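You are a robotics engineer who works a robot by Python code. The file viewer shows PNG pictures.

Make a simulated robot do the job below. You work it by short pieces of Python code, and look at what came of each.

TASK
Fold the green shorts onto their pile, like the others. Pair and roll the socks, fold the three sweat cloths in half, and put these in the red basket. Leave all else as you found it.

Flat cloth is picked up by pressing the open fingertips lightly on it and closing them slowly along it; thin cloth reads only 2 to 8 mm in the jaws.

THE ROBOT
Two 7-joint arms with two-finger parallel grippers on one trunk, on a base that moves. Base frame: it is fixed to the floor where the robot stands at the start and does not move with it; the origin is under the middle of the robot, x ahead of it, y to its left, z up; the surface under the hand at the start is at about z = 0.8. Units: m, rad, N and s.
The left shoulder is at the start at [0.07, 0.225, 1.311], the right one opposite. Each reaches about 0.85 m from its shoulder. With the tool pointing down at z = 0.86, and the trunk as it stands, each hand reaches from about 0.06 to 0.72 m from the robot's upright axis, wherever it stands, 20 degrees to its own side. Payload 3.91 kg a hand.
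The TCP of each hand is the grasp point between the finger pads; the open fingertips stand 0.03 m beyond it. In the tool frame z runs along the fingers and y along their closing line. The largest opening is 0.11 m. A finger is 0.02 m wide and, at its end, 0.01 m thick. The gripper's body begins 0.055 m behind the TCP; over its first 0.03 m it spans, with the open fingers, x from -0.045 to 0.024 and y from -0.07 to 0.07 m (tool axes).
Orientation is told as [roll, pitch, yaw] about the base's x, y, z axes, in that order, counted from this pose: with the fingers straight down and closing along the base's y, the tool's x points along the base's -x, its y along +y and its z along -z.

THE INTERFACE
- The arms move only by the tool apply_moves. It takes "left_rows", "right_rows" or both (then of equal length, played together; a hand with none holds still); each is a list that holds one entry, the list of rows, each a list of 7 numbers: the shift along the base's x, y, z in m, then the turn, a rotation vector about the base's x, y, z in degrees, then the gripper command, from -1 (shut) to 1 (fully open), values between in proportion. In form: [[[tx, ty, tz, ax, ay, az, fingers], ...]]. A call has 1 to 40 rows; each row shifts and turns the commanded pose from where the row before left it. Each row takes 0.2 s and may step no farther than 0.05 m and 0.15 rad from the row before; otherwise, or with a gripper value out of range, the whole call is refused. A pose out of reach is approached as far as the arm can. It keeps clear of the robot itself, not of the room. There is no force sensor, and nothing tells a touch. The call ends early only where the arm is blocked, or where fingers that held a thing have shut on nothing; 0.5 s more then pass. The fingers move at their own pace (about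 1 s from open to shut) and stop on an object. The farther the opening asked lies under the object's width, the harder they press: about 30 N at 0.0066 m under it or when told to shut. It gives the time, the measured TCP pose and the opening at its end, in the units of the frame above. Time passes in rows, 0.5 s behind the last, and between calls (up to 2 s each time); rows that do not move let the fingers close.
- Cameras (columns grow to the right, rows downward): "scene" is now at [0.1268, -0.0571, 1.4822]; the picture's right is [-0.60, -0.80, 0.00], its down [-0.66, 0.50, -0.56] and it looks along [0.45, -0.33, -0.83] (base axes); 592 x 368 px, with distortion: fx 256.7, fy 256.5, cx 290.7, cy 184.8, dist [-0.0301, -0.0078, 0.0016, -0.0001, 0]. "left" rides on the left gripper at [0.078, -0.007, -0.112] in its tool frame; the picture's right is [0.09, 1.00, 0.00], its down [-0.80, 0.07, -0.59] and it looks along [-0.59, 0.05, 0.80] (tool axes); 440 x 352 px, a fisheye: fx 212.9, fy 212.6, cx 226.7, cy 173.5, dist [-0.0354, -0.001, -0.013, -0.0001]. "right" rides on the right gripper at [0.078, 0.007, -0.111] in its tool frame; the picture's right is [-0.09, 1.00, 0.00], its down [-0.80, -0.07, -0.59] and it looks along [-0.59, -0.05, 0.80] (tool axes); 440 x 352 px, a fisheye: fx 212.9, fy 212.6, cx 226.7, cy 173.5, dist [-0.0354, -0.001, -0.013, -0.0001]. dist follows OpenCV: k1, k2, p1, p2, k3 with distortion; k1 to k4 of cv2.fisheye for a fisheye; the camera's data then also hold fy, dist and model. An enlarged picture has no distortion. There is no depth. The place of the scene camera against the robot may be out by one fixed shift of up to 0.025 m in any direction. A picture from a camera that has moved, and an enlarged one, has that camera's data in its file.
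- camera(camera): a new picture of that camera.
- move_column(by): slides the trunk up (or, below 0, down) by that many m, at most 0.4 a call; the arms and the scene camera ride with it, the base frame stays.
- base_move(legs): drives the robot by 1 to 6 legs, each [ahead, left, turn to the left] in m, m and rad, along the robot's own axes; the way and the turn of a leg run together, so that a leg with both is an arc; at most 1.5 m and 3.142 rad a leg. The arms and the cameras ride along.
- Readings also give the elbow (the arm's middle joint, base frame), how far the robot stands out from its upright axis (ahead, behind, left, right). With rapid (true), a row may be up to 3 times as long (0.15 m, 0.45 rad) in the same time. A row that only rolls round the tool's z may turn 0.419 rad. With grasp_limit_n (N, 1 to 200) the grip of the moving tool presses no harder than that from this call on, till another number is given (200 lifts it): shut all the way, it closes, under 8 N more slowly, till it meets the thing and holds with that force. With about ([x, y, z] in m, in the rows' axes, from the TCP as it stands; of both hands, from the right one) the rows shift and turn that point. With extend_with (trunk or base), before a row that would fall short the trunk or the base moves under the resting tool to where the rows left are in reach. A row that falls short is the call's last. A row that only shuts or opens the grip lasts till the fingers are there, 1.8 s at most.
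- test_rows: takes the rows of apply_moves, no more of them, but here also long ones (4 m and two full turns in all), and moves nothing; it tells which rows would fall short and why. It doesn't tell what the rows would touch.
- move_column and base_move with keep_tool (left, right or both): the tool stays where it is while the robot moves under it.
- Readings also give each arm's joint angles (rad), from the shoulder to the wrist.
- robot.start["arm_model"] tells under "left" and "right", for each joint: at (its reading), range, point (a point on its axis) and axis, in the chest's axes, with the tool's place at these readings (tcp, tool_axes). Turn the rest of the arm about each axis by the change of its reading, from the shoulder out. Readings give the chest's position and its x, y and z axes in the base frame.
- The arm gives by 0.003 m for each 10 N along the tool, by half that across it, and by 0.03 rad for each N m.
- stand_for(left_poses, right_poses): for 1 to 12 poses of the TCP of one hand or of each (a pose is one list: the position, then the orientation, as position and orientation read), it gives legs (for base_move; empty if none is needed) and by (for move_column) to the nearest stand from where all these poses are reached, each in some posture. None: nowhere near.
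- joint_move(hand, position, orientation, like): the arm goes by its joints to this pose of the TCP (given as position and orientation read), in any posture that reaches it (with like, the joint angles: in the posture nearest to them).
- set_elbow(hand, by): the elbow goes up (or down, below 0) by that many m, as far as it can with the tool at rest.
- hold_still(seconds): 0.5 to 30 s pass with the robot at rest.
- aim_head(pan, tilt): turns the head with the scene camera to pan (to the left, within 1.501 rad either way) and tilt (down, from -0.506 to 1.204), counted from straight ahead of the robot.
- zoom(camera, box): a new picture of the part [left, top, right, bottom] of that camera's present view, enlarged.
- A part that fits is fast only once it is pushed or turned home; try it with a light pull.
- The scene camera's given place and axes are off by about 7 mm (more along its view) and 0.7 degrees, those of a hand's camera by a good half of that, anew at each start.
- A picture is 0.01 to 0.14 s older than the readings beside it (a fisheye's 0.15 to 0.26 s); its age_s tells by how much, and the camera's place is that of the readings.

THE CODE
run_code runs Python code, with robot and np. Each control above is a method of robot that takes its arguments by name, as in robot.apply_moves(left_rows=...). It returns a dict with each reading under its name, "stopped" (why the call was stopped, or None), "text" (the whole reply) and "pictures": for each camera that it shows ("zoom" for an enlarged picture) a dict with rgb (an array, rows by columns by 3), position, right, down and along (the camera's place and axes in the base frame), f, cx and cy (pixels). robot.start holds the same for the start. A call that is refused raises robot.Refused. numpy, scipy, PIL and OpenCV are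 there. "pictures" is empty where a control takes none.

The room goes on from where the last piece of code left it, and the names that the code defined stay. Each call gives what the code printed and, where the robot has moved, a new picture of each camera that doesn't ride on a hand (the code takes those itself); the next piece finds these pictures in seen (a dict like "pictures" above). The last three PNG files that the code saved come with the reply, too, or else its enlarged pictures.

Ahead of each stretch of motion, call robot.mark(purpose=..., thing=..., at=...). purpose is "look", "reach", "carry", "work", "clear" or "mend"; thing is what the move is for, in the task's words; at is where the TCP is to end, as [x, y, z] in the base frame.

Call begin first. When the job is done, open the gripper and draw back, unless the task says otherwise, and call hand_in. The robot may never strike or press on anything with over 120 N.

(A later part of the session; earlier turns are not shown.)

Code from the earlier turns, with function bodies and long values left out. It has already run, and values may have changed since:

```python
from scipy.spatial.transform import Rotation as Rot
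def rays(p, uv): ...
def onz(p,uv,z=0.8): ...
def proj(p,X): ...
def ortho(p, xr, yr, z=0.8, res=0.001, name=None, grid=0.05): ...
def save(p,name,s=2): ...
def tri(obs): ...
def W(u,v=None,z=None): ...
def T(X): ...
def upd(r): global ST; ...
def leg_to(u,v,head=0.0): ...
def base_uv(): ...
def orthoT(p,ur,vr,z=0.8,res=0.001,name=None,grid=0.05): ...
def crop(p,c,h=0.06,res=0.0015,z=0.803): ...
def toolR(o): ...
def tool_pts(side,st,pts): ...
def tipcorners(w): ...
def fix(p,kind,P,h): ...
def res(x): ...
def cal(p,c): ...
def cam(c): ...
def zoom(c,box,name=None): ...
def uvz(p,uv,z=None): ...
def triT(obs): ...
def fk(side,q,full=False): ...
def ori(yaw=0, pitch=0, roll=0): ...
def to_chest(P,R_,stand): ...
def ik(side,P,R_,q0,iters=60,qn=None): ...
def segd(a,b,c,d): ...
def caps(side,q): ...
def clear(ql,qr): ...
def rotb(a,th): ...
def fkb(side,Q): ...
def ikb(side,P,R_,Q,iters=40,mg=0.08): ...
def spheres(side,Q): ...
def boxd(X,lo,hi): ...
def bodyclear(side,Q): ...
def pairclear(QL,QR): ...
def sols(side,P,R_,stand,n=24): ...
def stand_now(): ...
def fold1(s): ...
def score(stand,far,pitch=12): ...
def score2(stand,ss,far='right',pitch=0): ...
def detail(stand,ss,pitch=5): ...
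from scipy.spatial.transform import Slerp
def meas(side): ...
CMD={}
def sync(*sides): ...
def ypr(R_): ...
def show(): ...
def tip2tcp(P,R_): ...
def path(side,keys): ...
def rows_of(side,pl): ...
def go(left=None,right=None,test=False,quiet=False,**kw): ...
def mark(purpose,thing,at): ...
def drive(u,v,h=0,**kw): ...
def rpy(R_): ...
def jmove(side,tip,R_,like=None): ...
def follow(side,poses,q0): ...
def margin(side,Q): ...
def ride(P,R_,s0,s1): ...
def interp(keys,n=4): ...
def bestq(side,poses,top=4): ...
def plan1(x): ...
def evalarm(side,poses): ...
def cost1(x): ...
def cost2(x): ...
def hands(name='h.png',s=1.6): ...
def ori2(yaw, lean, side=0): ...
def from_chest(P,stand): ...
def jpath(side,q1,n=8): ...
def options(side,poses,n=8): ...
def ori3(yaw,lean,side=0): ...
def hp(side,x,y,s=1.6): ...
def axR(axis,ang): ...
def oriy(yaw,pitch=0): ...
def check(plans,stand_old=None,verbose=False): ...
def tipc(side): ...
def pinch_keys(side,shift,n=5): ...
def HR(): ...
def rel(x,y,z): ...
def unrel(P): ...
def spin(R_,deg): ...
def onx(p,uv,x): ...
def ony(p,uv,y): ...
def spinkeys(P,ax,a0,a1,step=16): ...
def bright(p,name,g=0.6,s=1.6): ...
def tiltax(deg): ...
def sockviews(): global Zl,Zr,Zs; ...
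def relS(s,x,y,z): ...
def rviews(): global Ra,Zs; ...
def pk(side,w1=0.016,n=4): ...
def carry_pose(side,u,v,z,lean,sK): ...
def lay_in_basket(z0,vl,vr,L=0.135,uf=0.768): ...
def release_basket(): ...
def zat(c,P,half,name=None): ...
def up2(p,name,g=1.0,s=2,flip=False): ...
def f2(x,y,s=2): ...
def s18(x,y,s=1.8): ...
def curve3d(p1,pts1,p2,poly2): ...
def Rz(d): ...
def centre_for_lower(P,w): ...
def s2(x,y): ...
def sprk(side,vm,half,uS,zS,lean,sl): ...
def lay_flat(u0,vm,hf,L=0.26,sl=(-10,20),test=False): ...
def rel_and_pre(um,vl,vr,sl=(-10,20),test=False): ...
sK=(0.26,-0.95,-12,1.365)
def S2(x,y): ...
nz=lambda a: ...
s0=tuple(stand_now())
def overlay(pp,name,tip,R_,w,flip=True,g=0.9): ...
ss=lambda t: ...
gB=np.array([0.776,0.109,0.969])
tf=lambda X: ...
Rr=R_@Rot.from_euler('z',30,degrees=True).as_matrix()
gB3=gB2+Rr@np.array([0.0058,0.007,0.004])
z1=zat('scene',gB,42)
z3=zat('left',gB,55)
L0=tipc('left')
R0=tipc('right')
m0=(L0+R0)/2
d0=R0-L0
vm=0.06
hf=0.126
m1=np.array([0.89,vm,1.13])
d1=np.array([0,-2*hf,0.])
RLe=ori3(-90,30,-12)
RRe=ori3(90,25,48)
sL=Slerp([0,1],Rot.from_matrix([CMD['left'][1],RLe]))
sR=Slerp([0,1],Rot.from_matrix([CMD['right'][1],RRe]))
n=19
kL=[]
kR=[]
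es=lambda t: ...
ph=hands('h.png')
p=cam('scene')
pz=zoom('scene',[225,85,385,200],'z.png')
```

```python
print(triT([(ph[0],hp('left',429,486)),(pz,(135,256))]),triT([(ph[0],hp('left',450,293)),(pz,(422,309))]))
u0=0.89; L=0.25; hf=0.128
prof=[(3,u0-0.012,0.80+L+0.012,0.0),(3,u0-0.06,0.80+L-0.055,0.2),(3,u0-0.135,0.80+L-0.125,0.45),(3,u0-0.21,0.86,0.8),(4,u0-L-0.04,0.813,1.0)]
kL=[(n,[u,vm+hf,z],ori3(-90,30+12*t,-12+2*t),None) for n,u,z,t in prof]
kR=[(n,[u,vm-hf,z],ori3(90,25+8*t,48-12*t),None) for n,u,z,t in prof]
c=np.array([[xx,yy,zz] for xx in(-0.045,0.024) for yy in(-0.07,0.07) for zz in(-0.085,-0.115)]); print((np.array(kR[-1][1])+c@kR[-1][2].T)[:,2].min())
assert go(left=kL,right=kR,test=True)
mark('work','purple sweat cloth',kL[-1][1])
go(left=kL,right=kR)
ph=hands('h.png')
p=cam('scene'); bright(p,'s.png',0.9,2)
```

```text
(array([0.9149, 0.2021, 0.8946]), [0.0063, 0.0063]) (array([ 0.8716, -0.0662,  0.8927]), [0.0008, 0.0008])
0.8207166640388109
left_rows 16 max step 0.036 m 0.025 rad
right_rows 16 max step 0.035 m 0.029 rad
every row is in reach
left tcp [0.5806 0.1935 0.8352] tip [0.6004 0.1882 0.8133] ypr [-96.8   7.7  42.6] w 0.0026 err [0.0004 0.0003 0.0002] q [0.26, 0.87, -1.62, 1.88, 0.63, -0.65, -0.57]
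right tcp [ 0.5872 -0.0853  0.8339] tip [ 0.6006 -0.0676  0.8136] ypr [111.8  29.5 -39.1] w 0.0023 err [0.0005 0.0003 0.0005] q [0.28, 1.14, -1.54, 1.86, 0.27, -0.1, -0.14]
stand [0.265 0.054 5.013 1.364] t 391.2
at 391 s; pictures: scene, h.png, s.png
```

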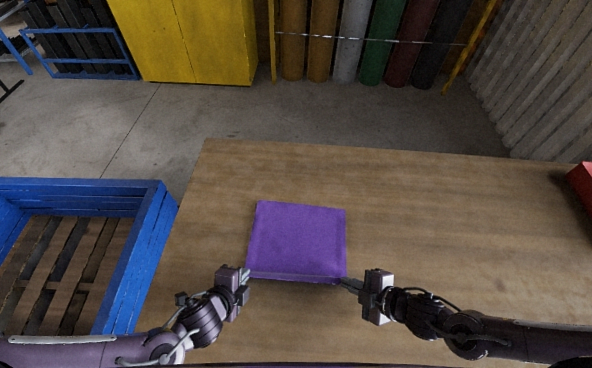

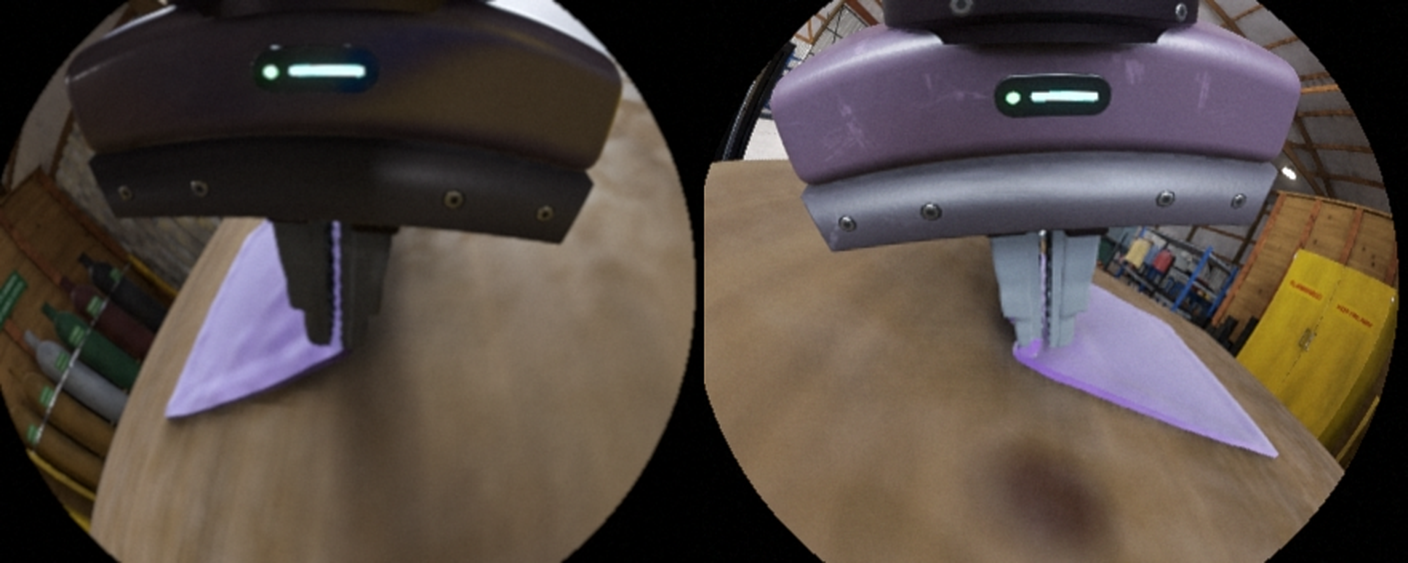

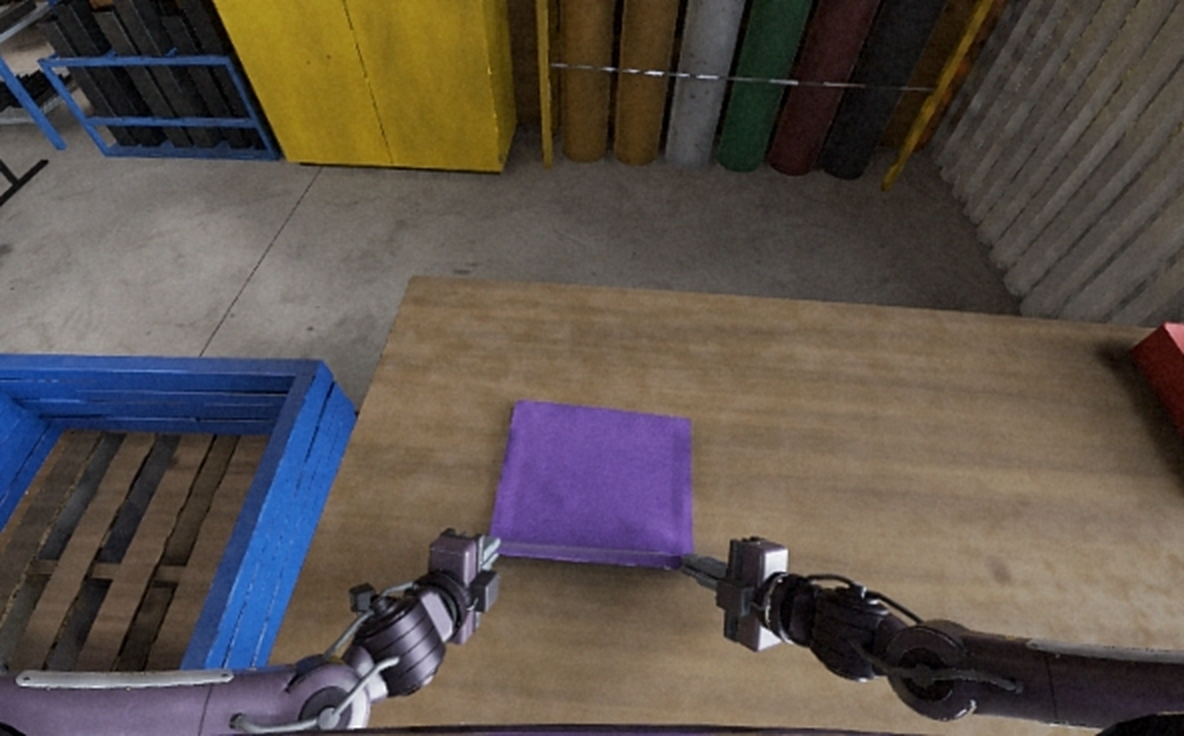

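```python
zs=zoom('scene',[235,250,365,305]); up2(zs,'zs.png',0.8,2)
zr=zat('right',tipc('right'),55); up2(zr,'zr.png',1.0,2,True)
zl=zat('left',tipc('left'),55); up2(zl,'zl.png',0.7,2,True)
fl=uvz(p,(515/2,402/2),0.803)[0]; fr=uvz(p,(690/2,420/2),0.803)[0]; print(fl,fr)
```

```text
[0.8298 0.1952 0.803 ] [ 0.8219 -0.0832  0.803 ]
at 391 s; pictures: zs.png, zr.png, zl.png
```

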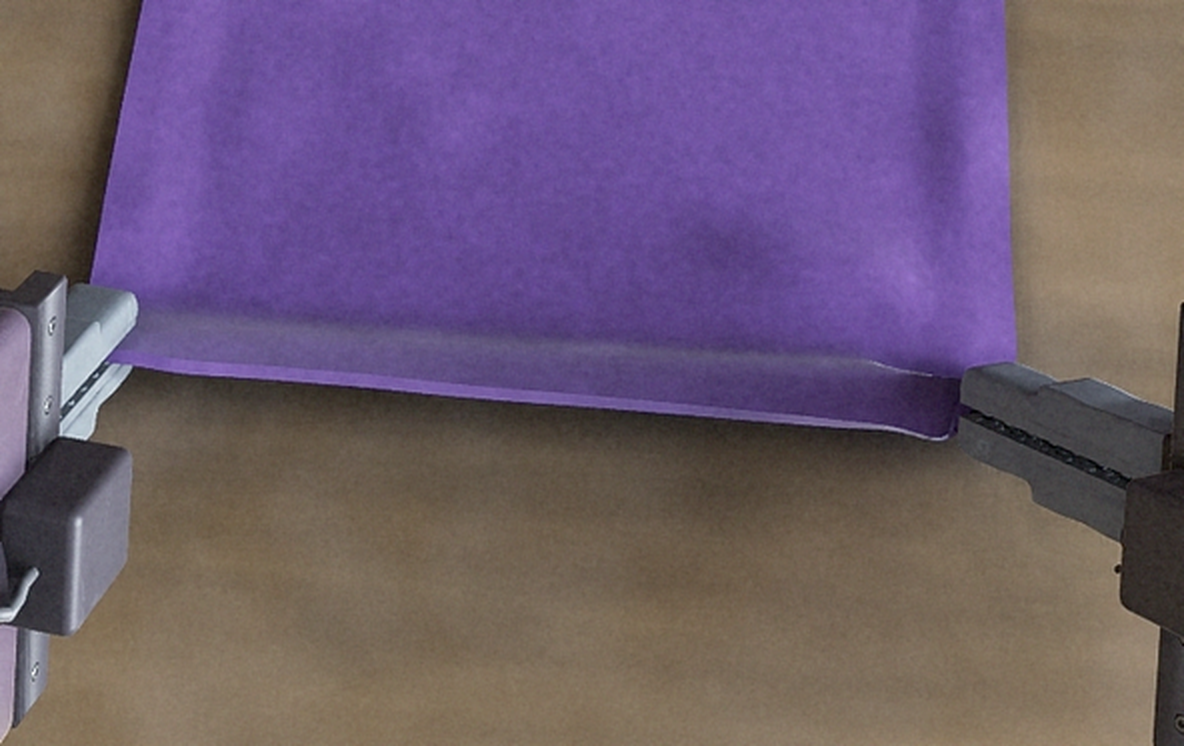

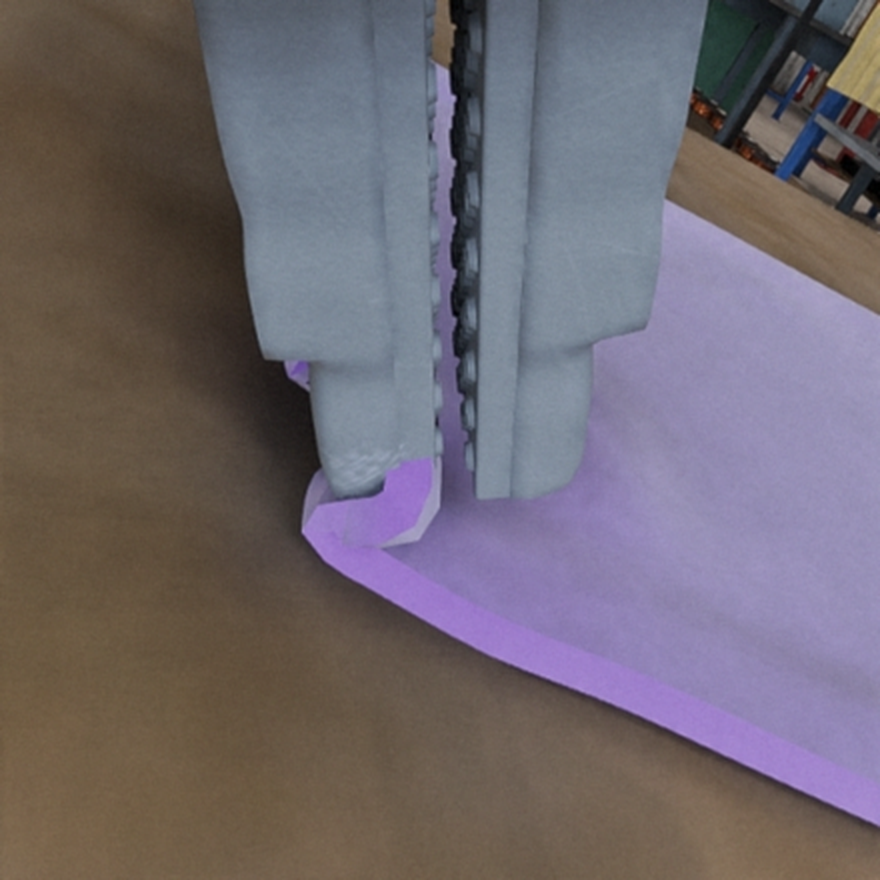

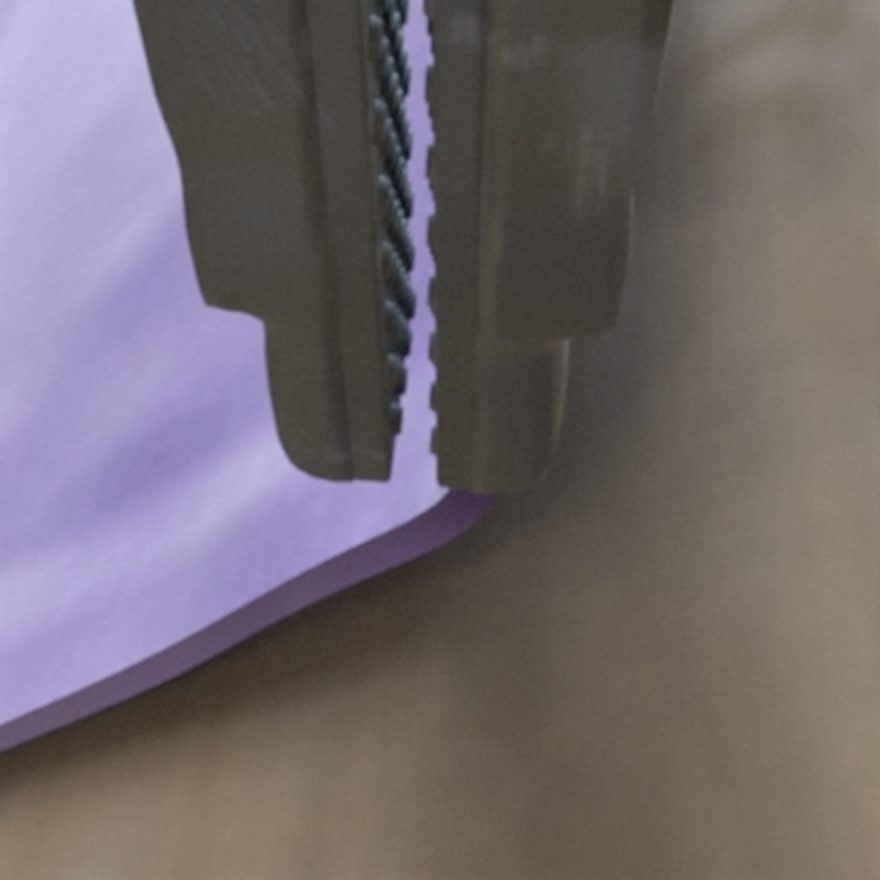

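```python
kL=[(2,tipc('left')+[-0.012,0,0.01],None,None),(3,tipc('left')+[-0.038,0,0.003],None,None)]
kR=[(2,tipc('right')+[-0.012,0,0.01],None,None),(3,tipc('right')+[-0.04,0,0.003],ori3(90,35,32),None)]
assert go(left=kL,right=kR,test=True)
mark('work','purple sweat cloth',kL[-1][1])
go(left=kL,right=kR)
zs=zoom('scene',[225,190,375,315]); up2(zs,'zs.png',0.8,2)
zr=zat('right',tipc('right'),55); up2(zr,'zr.png',1.0,2,True)
zl=zat('left',tipc('left'),55); up2(zl,'zl.png',0.7,2,True)
```

```text
left_rows 5 max step 0.011 m 0.000 rad
right_rows 5 max step 0.012 m 0.026 rad
every row is in reach
left tcp [0.5434 0.1934 0.8376] tip [0.5631 0.188  0.8157] ypr [-96.8   7.7  42.5] w 0.0026 err [ 0.0011  0.0002 -0.0004] q [0.2, 0.88, -1.67, 1.92, 0.76, -0.63, -0.66]
right tcp [ 0.5468 -0.0832  0.8366] tip [ 0.5614 -0.0672  0.8158] ypr [110.   25.6 -39.7] w 0.0023 err [ 0.0014  0.0007 -0.0002] q [0.18, 1.14, -1.58, 1.93, 0.44, -0.21, -0.27]
stand [0.265 0.054 5.013 1.364] t 393.2
at 393 s; pictures: scene, zs.png, zr.png, zl.png
```

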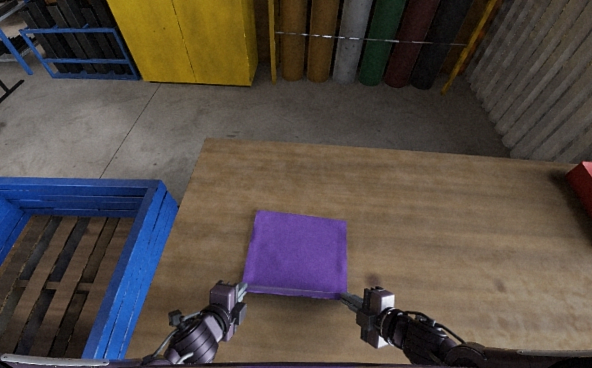

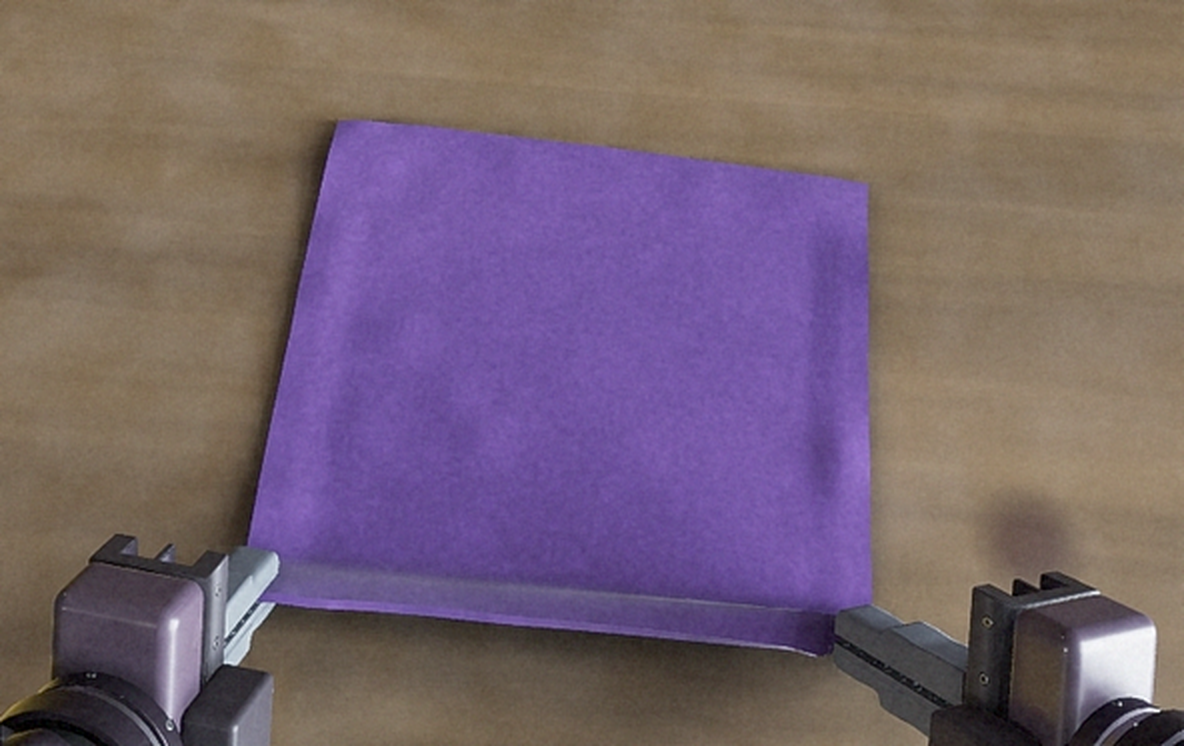

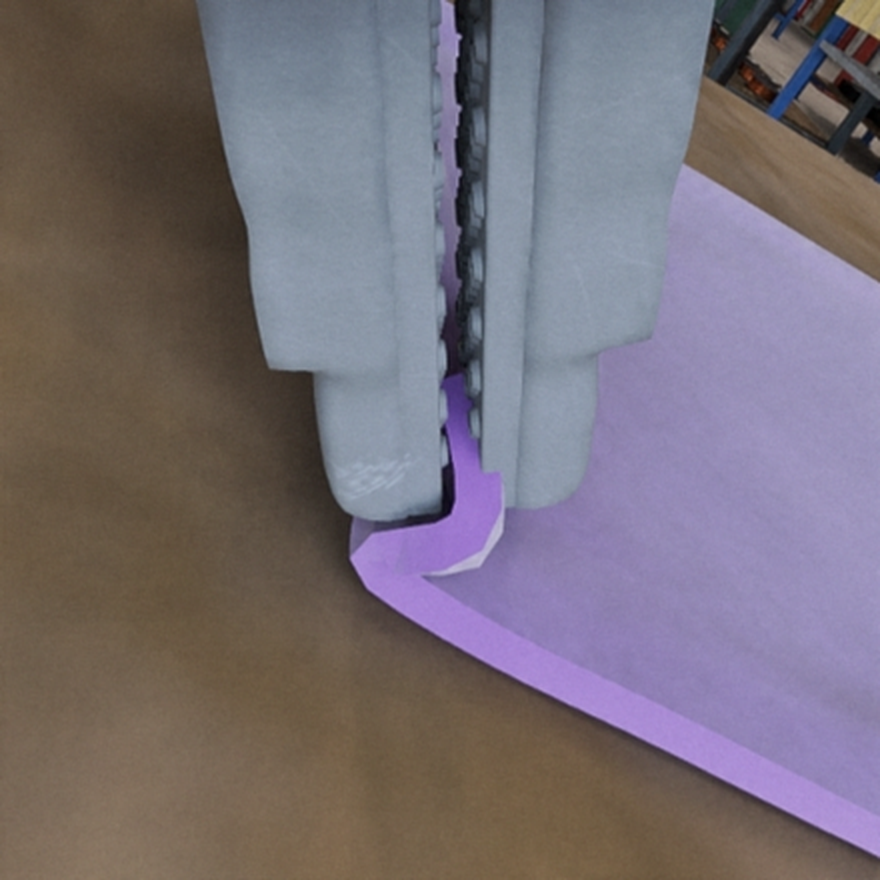

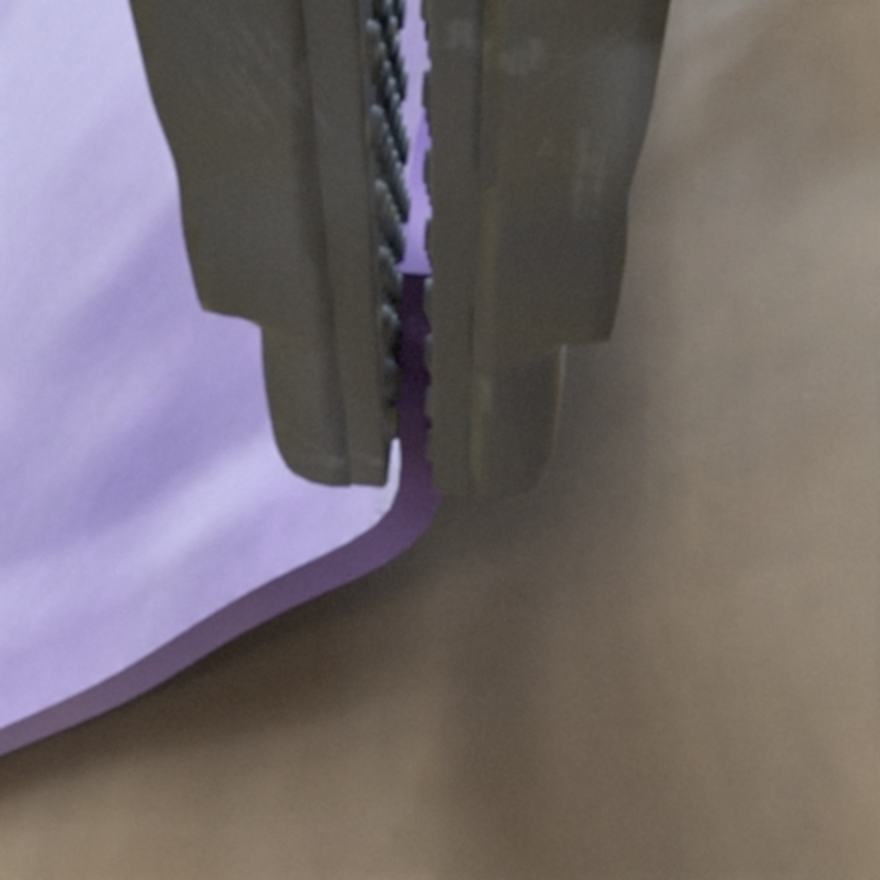

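```python
kL=[(5,tipc('left')+[0.002,0,0.016],None,None)]
kR=[(2,tipc('right')+[0.002,0,0.018],ori3(90,35,42),None),(3,tipc('right')+[0.002,0.001,0.03],ori3(90,35,62),None)]
assert go(left=kL,right=kR,test=True)
mark('mend','purple sweat cloth',kR[-1][1])
go(left=kL,right=kR)
zs=zoom('scene',[225,190,375,315]); up2(zs,'zs.png',0.8,2)
zr=zat('right',tipc('right'),55); up2(zr,'zr.png',1.0,2,True)
```

```text
left_rows 5 max step 0.003 m 0.000 rad
right_rows 5 max step 0.010 m 0.116 rad
every row is in reach
left tcp [0.5448 0.1934 0.8537] tip [0.5646 0.1881 0.8318] ypr [-96.7   7.6  42.5] w 0.0026 err [ 0.0006  0.0002 -0.0003] q [0.2, 0.91, -1.66, 1.98, 0.77, -0.66, -0.69]
right tcp [ 0.5548 -0.0942  0.8577] tip [ 0.563  -0.0677  0.8462] ypr [137.1  46.3 -56.3] w 0.0023 err [ 0.0009 -0.0007  0.0002] q [0.26, 1.18, -1.56, 1.69, 0.27, 0.54, -0.13]
stand [0.265 0.054 5.013 1.364] t 394.9
at 395 s; pictures: scene, zs.png, zr.png
```

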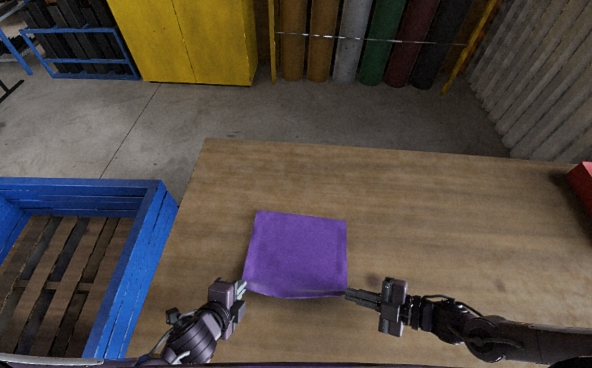

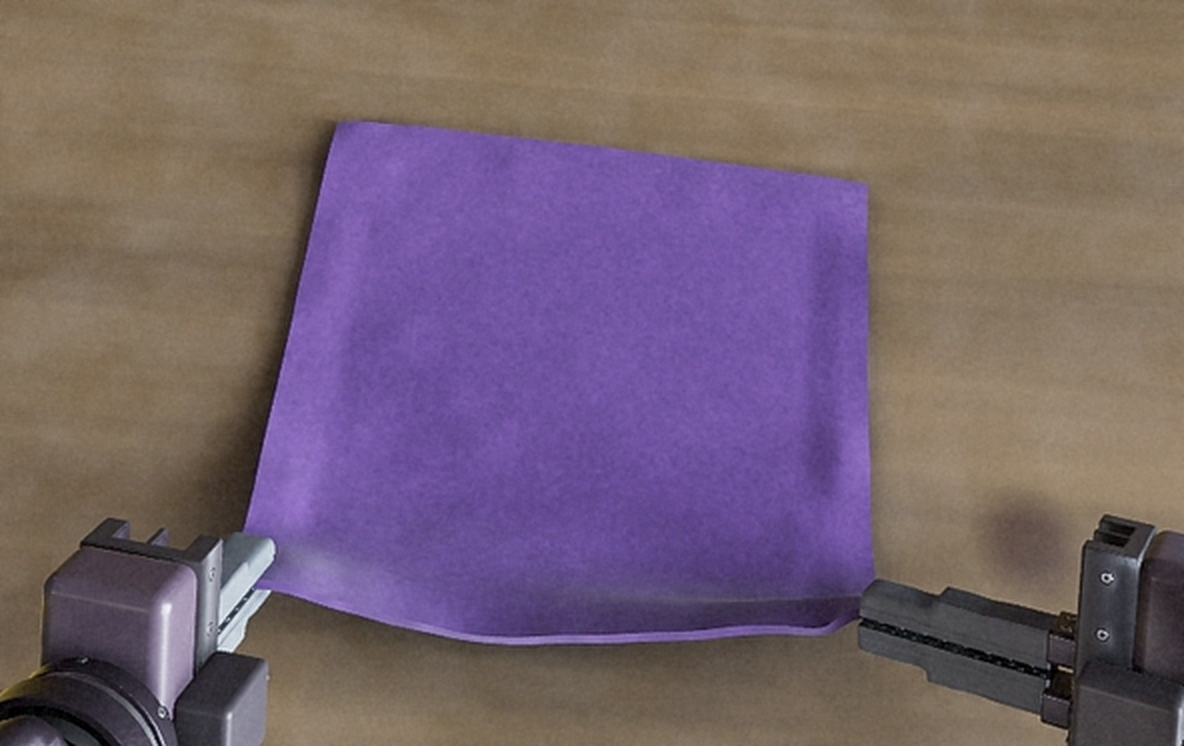

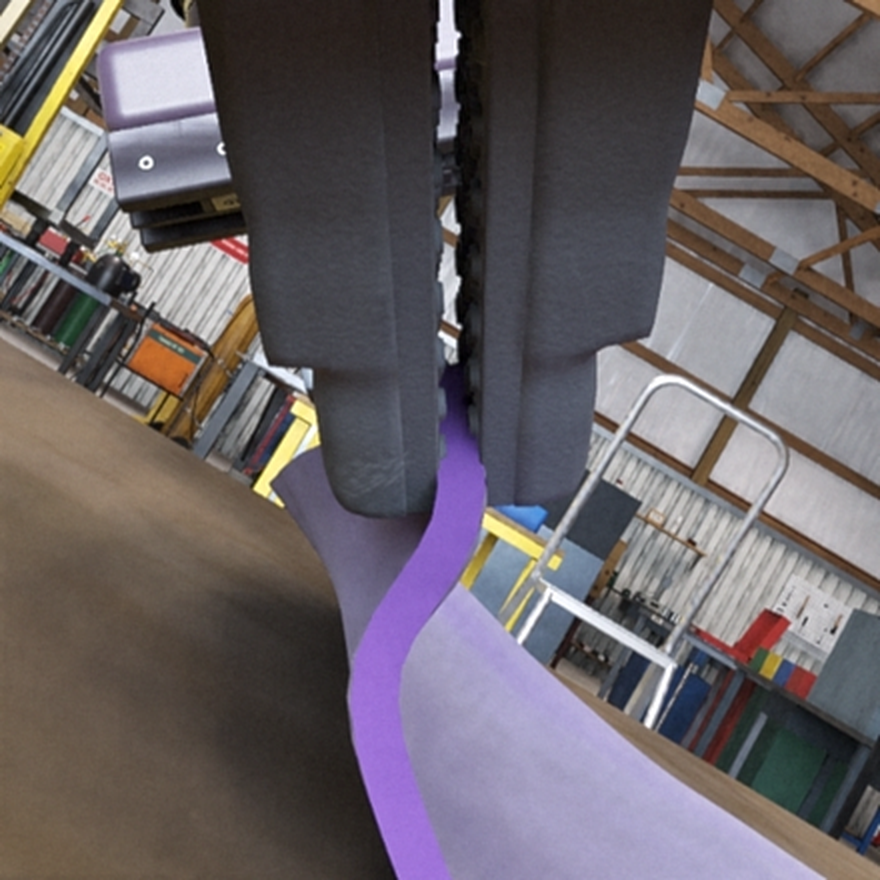

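```python
fl=uvz(zs,S2(338,121),0.803)[0]; fr=uvz(zs,S2(868,185),0.803)[0]; print(fl,fr)
um=(fl[0]+fr[0])/2-0.128+0.004
qL=tipc('left'); qR=tipc('right')
kL=[(2,qL+[-0.02,0,-0.012],None,None),(1,qL+[-0.022,0,-0.011],None,0.02),(1,qL+[-0.024,0,-0.011],None,None),(2,qL+[-0.052,0.004,0.002],None,None),(4,qL+[-0.035,0.004,0.05],ori3(-90,30,-10),0.03),(6,[um,fl[1]-0.028,0.86],ori3(-90,0,-12),0.046)]
kR=[(2,qR+[-0.022,0,-0.01],ori3(90,35,57),None),(1,qR+[-0.024,0,-0.01],None,0.02),(1,qR+[-0.026,0,-0.01],None,None),(2,qR+[-0.045,-0.028,0.0],None,None),(4,qR+[-0.035,-0.03,0.04],ori3(90,25,35),0.03),(6,[um,fr[1]+0.027,0.86],ori3(90,0,12),0.046)]
for k in (kR[0],): print((np.array(k[1])+c@k[2].T)[:,2].min(), (np.array(k[1])+k[2]@np.array([0.078,0.007,-0.141]))[2])
assert go(left=kL,right=kR,test=True)
mark('clear','purple sweat cloth',kL[-1][1])
go(left=kL,right=kR)
ph=hands('h.png')
pz=zoom('scene',[210,190,390,330],'z.png')
```

```text
[0.7955 0.1907 0.803 ] [ 0.7827 -0.087   0.803 ]
0.8172837656194389 0.8413051127780097
left_rows 16 max step 0.037 m 0.087 rad
right_rows 16 max step 0.039 m 0.105 rad
every row is in reach
left tcp [0.6677 0.169  0.8879] tip [0.6679 0.1627 0.8586] ypr [-89.9  12.    0.3] w 0.0459 err [ 0.0026  0.0001 -0.0014] q [0.68, 0.56, -1.1, 1.58, -1.3, -0.56, 0.61]
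right tcp [ 0.6675 -0.066   0.8888] tip [ 0.6676 -0.0598  0.8595] ypr [89.9 12.  -0.3] w 0.0462 err [ 0.0024  0.0003 -0.0005] q [0.78, 0.86, -1.31, 1.78, -1.11, -0.42, 0.77]
stand [0.265 0.054 5.013 1.365] t 399.4
at 399 s; pictures: scene, h.png, z.png
```

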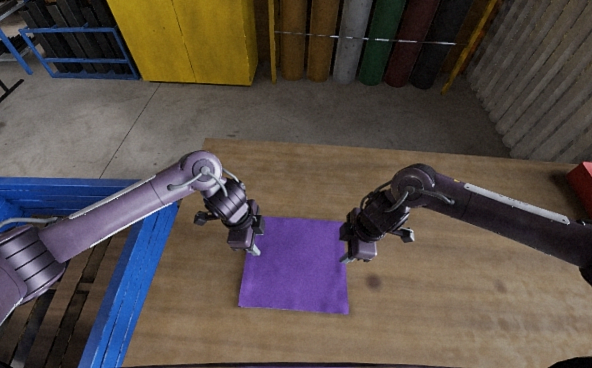

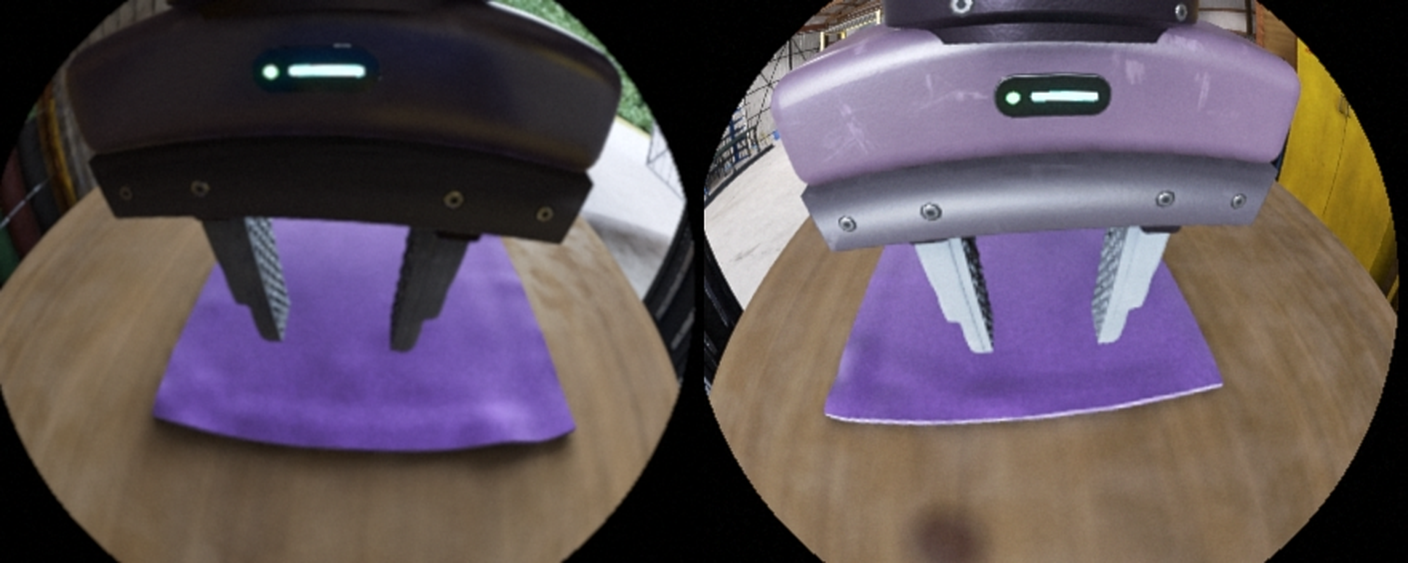

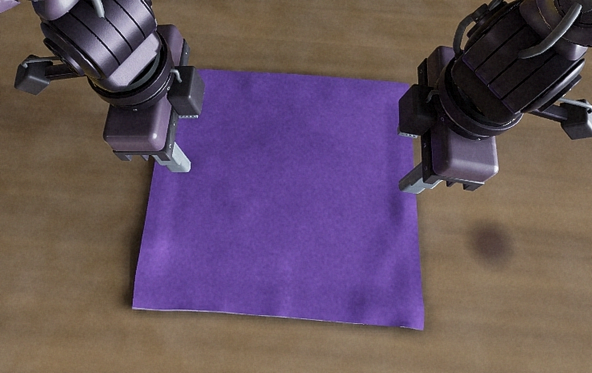

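```python
for nm,pp,uv in (('L far',ph[0],hp('left',153,415)),('L near',ph[0],hp('left',575,429)),('R near',ph[1],hp('right',825,412)),('R far',ph[1],hp('right',1222,383))):
    print(nm,uvz(pp,uv,0.804))
print(uvz(pz,(133,308),0.804),uvz(pz,(423,328),0.804))
print(triT([(ph[0],hp('left',575,429)),(pz,(133,308))]),triT([(ph[1],hp('right',825,412)),(pz,(423,328))]))
```

```text
L far [[0.7737 0.198  0.804 ]]
L near [[0.5163 0.1909 0.804 ]]
R near [[ 0.5219 -0.0764  0.804 ]]
R far [[ 0.7804 -0.0744  0.804 ]]
[[0.519  0.1937 0.804 ]] [[ 0.5251 -0.0796  0.804 ]]
(array([0.5188, 0.1926, 0.8072]), [0.0005, 0.0005]) (array([ 0.5246, -0.0786,  0.8078]), [0.0003, 0.0003])
at 399 s; pictures: none, as the robot has not moved
```

```python
gl=np.array([0.650,0.168,0.8015]); gr=np.array([0.656,-0.0495,0.8015])
mark('reach','purple sweat cloth',gl)
go(left=[(3,gl+[0,0,0.009],None,None),(2,gl+[0,0,0.0005],None,None)],right=[(3,gr+[0,0,0.009],None,None),(2,gr+[0,0,0.0005],None,None)])
mark('work','purple sweat cloth',gl)
go(left=pk('left'),right=pk('right'))
ph=hands('h.png')
pz=zoom('scene',[210,190,390,330],'z.png')
```

```text
left tcp [0.6529 0.1755 0.8339] tip [0.6531 0.1693 0.8045] ypr [-90.   11.9   0.4] w 0.0459 err [0.0029 0.0013 0.0026] q [0.6, 0.56, -1.15, 1.49, -1.12, -0.57, 0.46]
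right tcp [ 0.6588 -0.0551  0.8342] tip [ 0.659  -0.0489  0.8049] ypr [90.  12.  -0.4] w 0.0462 err [0.0028 0.0006 0.0029] q [0.7, 0.77, -1.36, 1.63, -0.96, -0.45, 0.66]
stand [0.265 0.054 5.013 1.365] t 400.7
left tcp [0.6526 0.174  0.8339] tip [0.6528 0.1675 0.8046] ypr [-90.3  12.5   0.5] w 0.0063 err [ 0.0026 -0.0003  0.0026] q [0.6, 0.56, -1.15, 1.49, -1.12, -0.56, 0.45]
right tcp [ 0.6587 -0.054   0.8346] tip [ 0.6588 -0.0478  0.8053] ypr [90.4 12.  -0.3] w 0.0056 err [0.0027 0.0018 0.0033] q [0.7, 0.77, -1.36, 1.63, -0.97, -0.45, 0.65]
stand [0.265 0.054 5.013 1.365] t 408.9
at 409 s; pictures: scene, h.png, z.png
```

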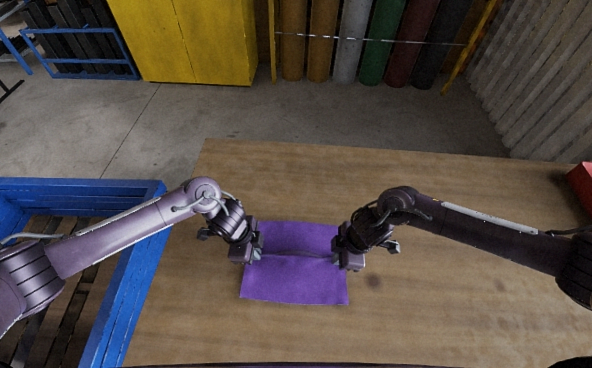

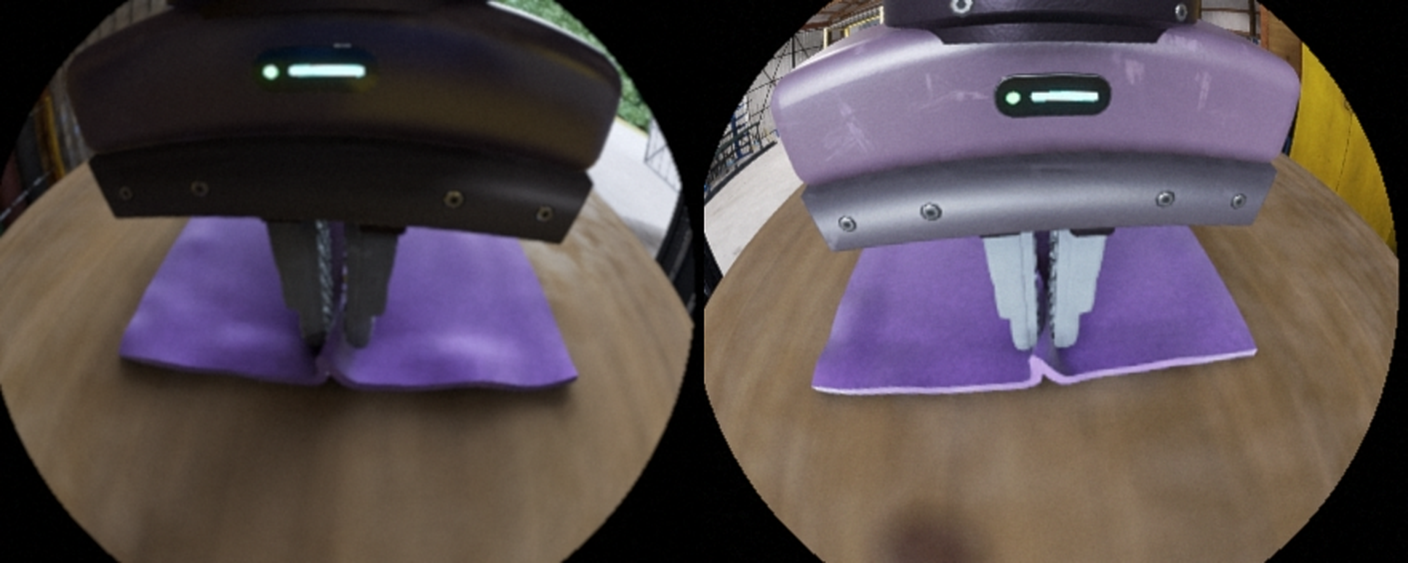

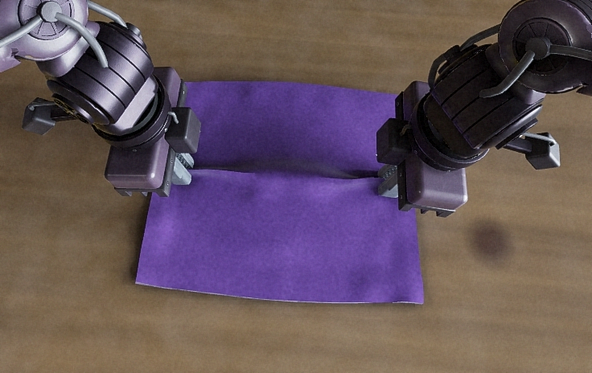

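```python
cl=carry_pose('left',0.85,-0.965,1.035,15,sK); cr=carry_pose('right',0.85,-1.182,1.035,15,sK)
print(cl[0],cr[0])
kL=[(4,tipc('left')+[0,0,0.12],None,None),(8,cl[0],cl[1],None)]
kR=[(4,tipc('right')+[0,0,0.12],None,None),(8,cr[0],cr[1],None)]
assert go(left=kL,right=kR,test=True)
mark('carry','purple sweat cloth',cl[0])
go(left=kL,right=kR)
ph=hands('h.png')
p=cam('scene'); bright(p,'s.png',0.9,2)
```

```text
[0.834  0.2119 1.035 ] [0.8975 0.0044 1.035 ]
left_rows 12 max step 0.038 m 0.049 rad
right_rows 12 max step 0.050 m 0.049 rad
every row is in reach
left tcp [0.8276 0.2164 1.0618] tip [0.8369 0.2126 1.0335] ypr [-76.1  11.8  15.6] w 0.0053 err [ 0.0027  0.0007 -0.0015] q [1.42, 0.62, -1.51, 1.57, -1.22, -0.27, 1.06]
right tcp [ 0.8933 -0.0032  1.0621] tip [0.8988 0.0048 1.0337] ypr [110.   11.3 -15.2] w 0.0043 err [ 0.0013  0.0006 -0.0012] q [1.42, 0.52, -1.47, 1.24, -1.22, -0.08, 0.45]
stand [0.265 0.054 5.013 1.363] t 412.5
at 414 s; pictures: scene, h.png, s.png
```

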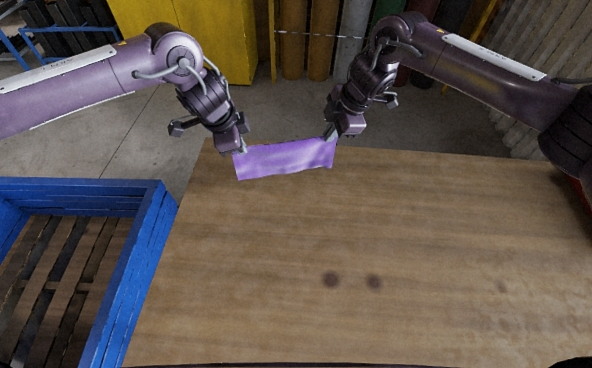

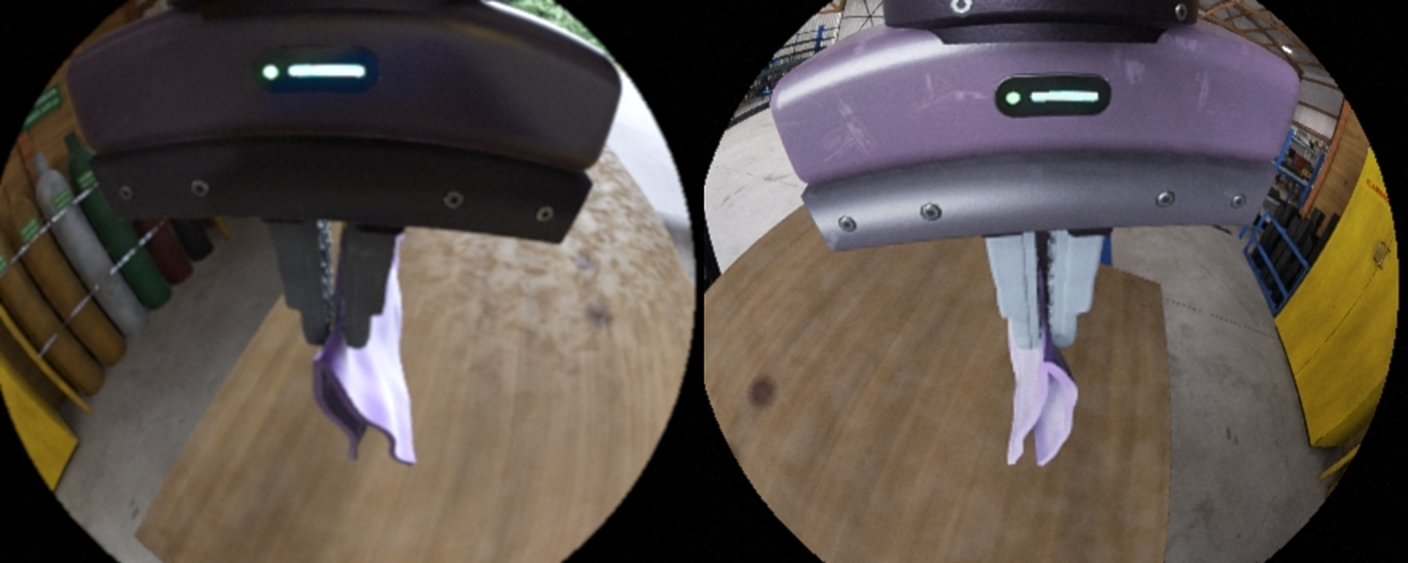

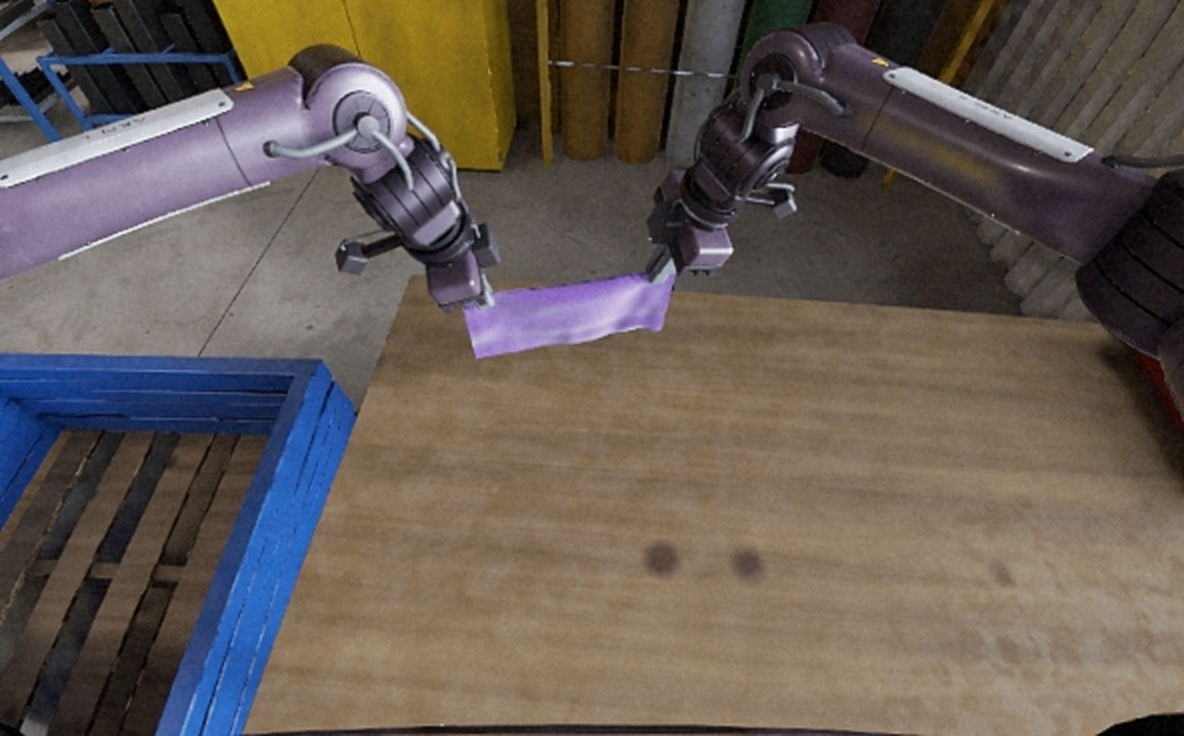

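```python
mark('carry','purple sweat cloth',[0.85,-0.965,1.035])
drive(0.257,-0.948,-12)
ph=hands('h.png')
p=cam('scene'); bright(p,'s.png',0.9,2)
pz=zoom('scene',[215,115,395,245],'z.png')
```

```text
left tcp [ 0.842  -0.9641  1.0616] tip [ 0.8498 -0.9704  1.0333] ypr [-92.9  11.8  15.6] w 0.0053 err [0. 0. 0.] q [1.42, 0.62, -1.51, 1.56, -1.22, -0.27, 1.06]
right tcp [ 0.8414 -1.1934  1.062 ] tip [ 0.8489 -1.1873  1.0336] ypr [ 93.3  11.3 -15.2] w 0.0043 err [0. 0. 0.] q [1.42, 0.51, -1.47, 1.24, -1.22, -0.08, 0.44]
stand [  0.254  -0.954 -11.832   1.363] t 419.9
at 421 s; pictures: scene, h.png, s.png, z.png
```

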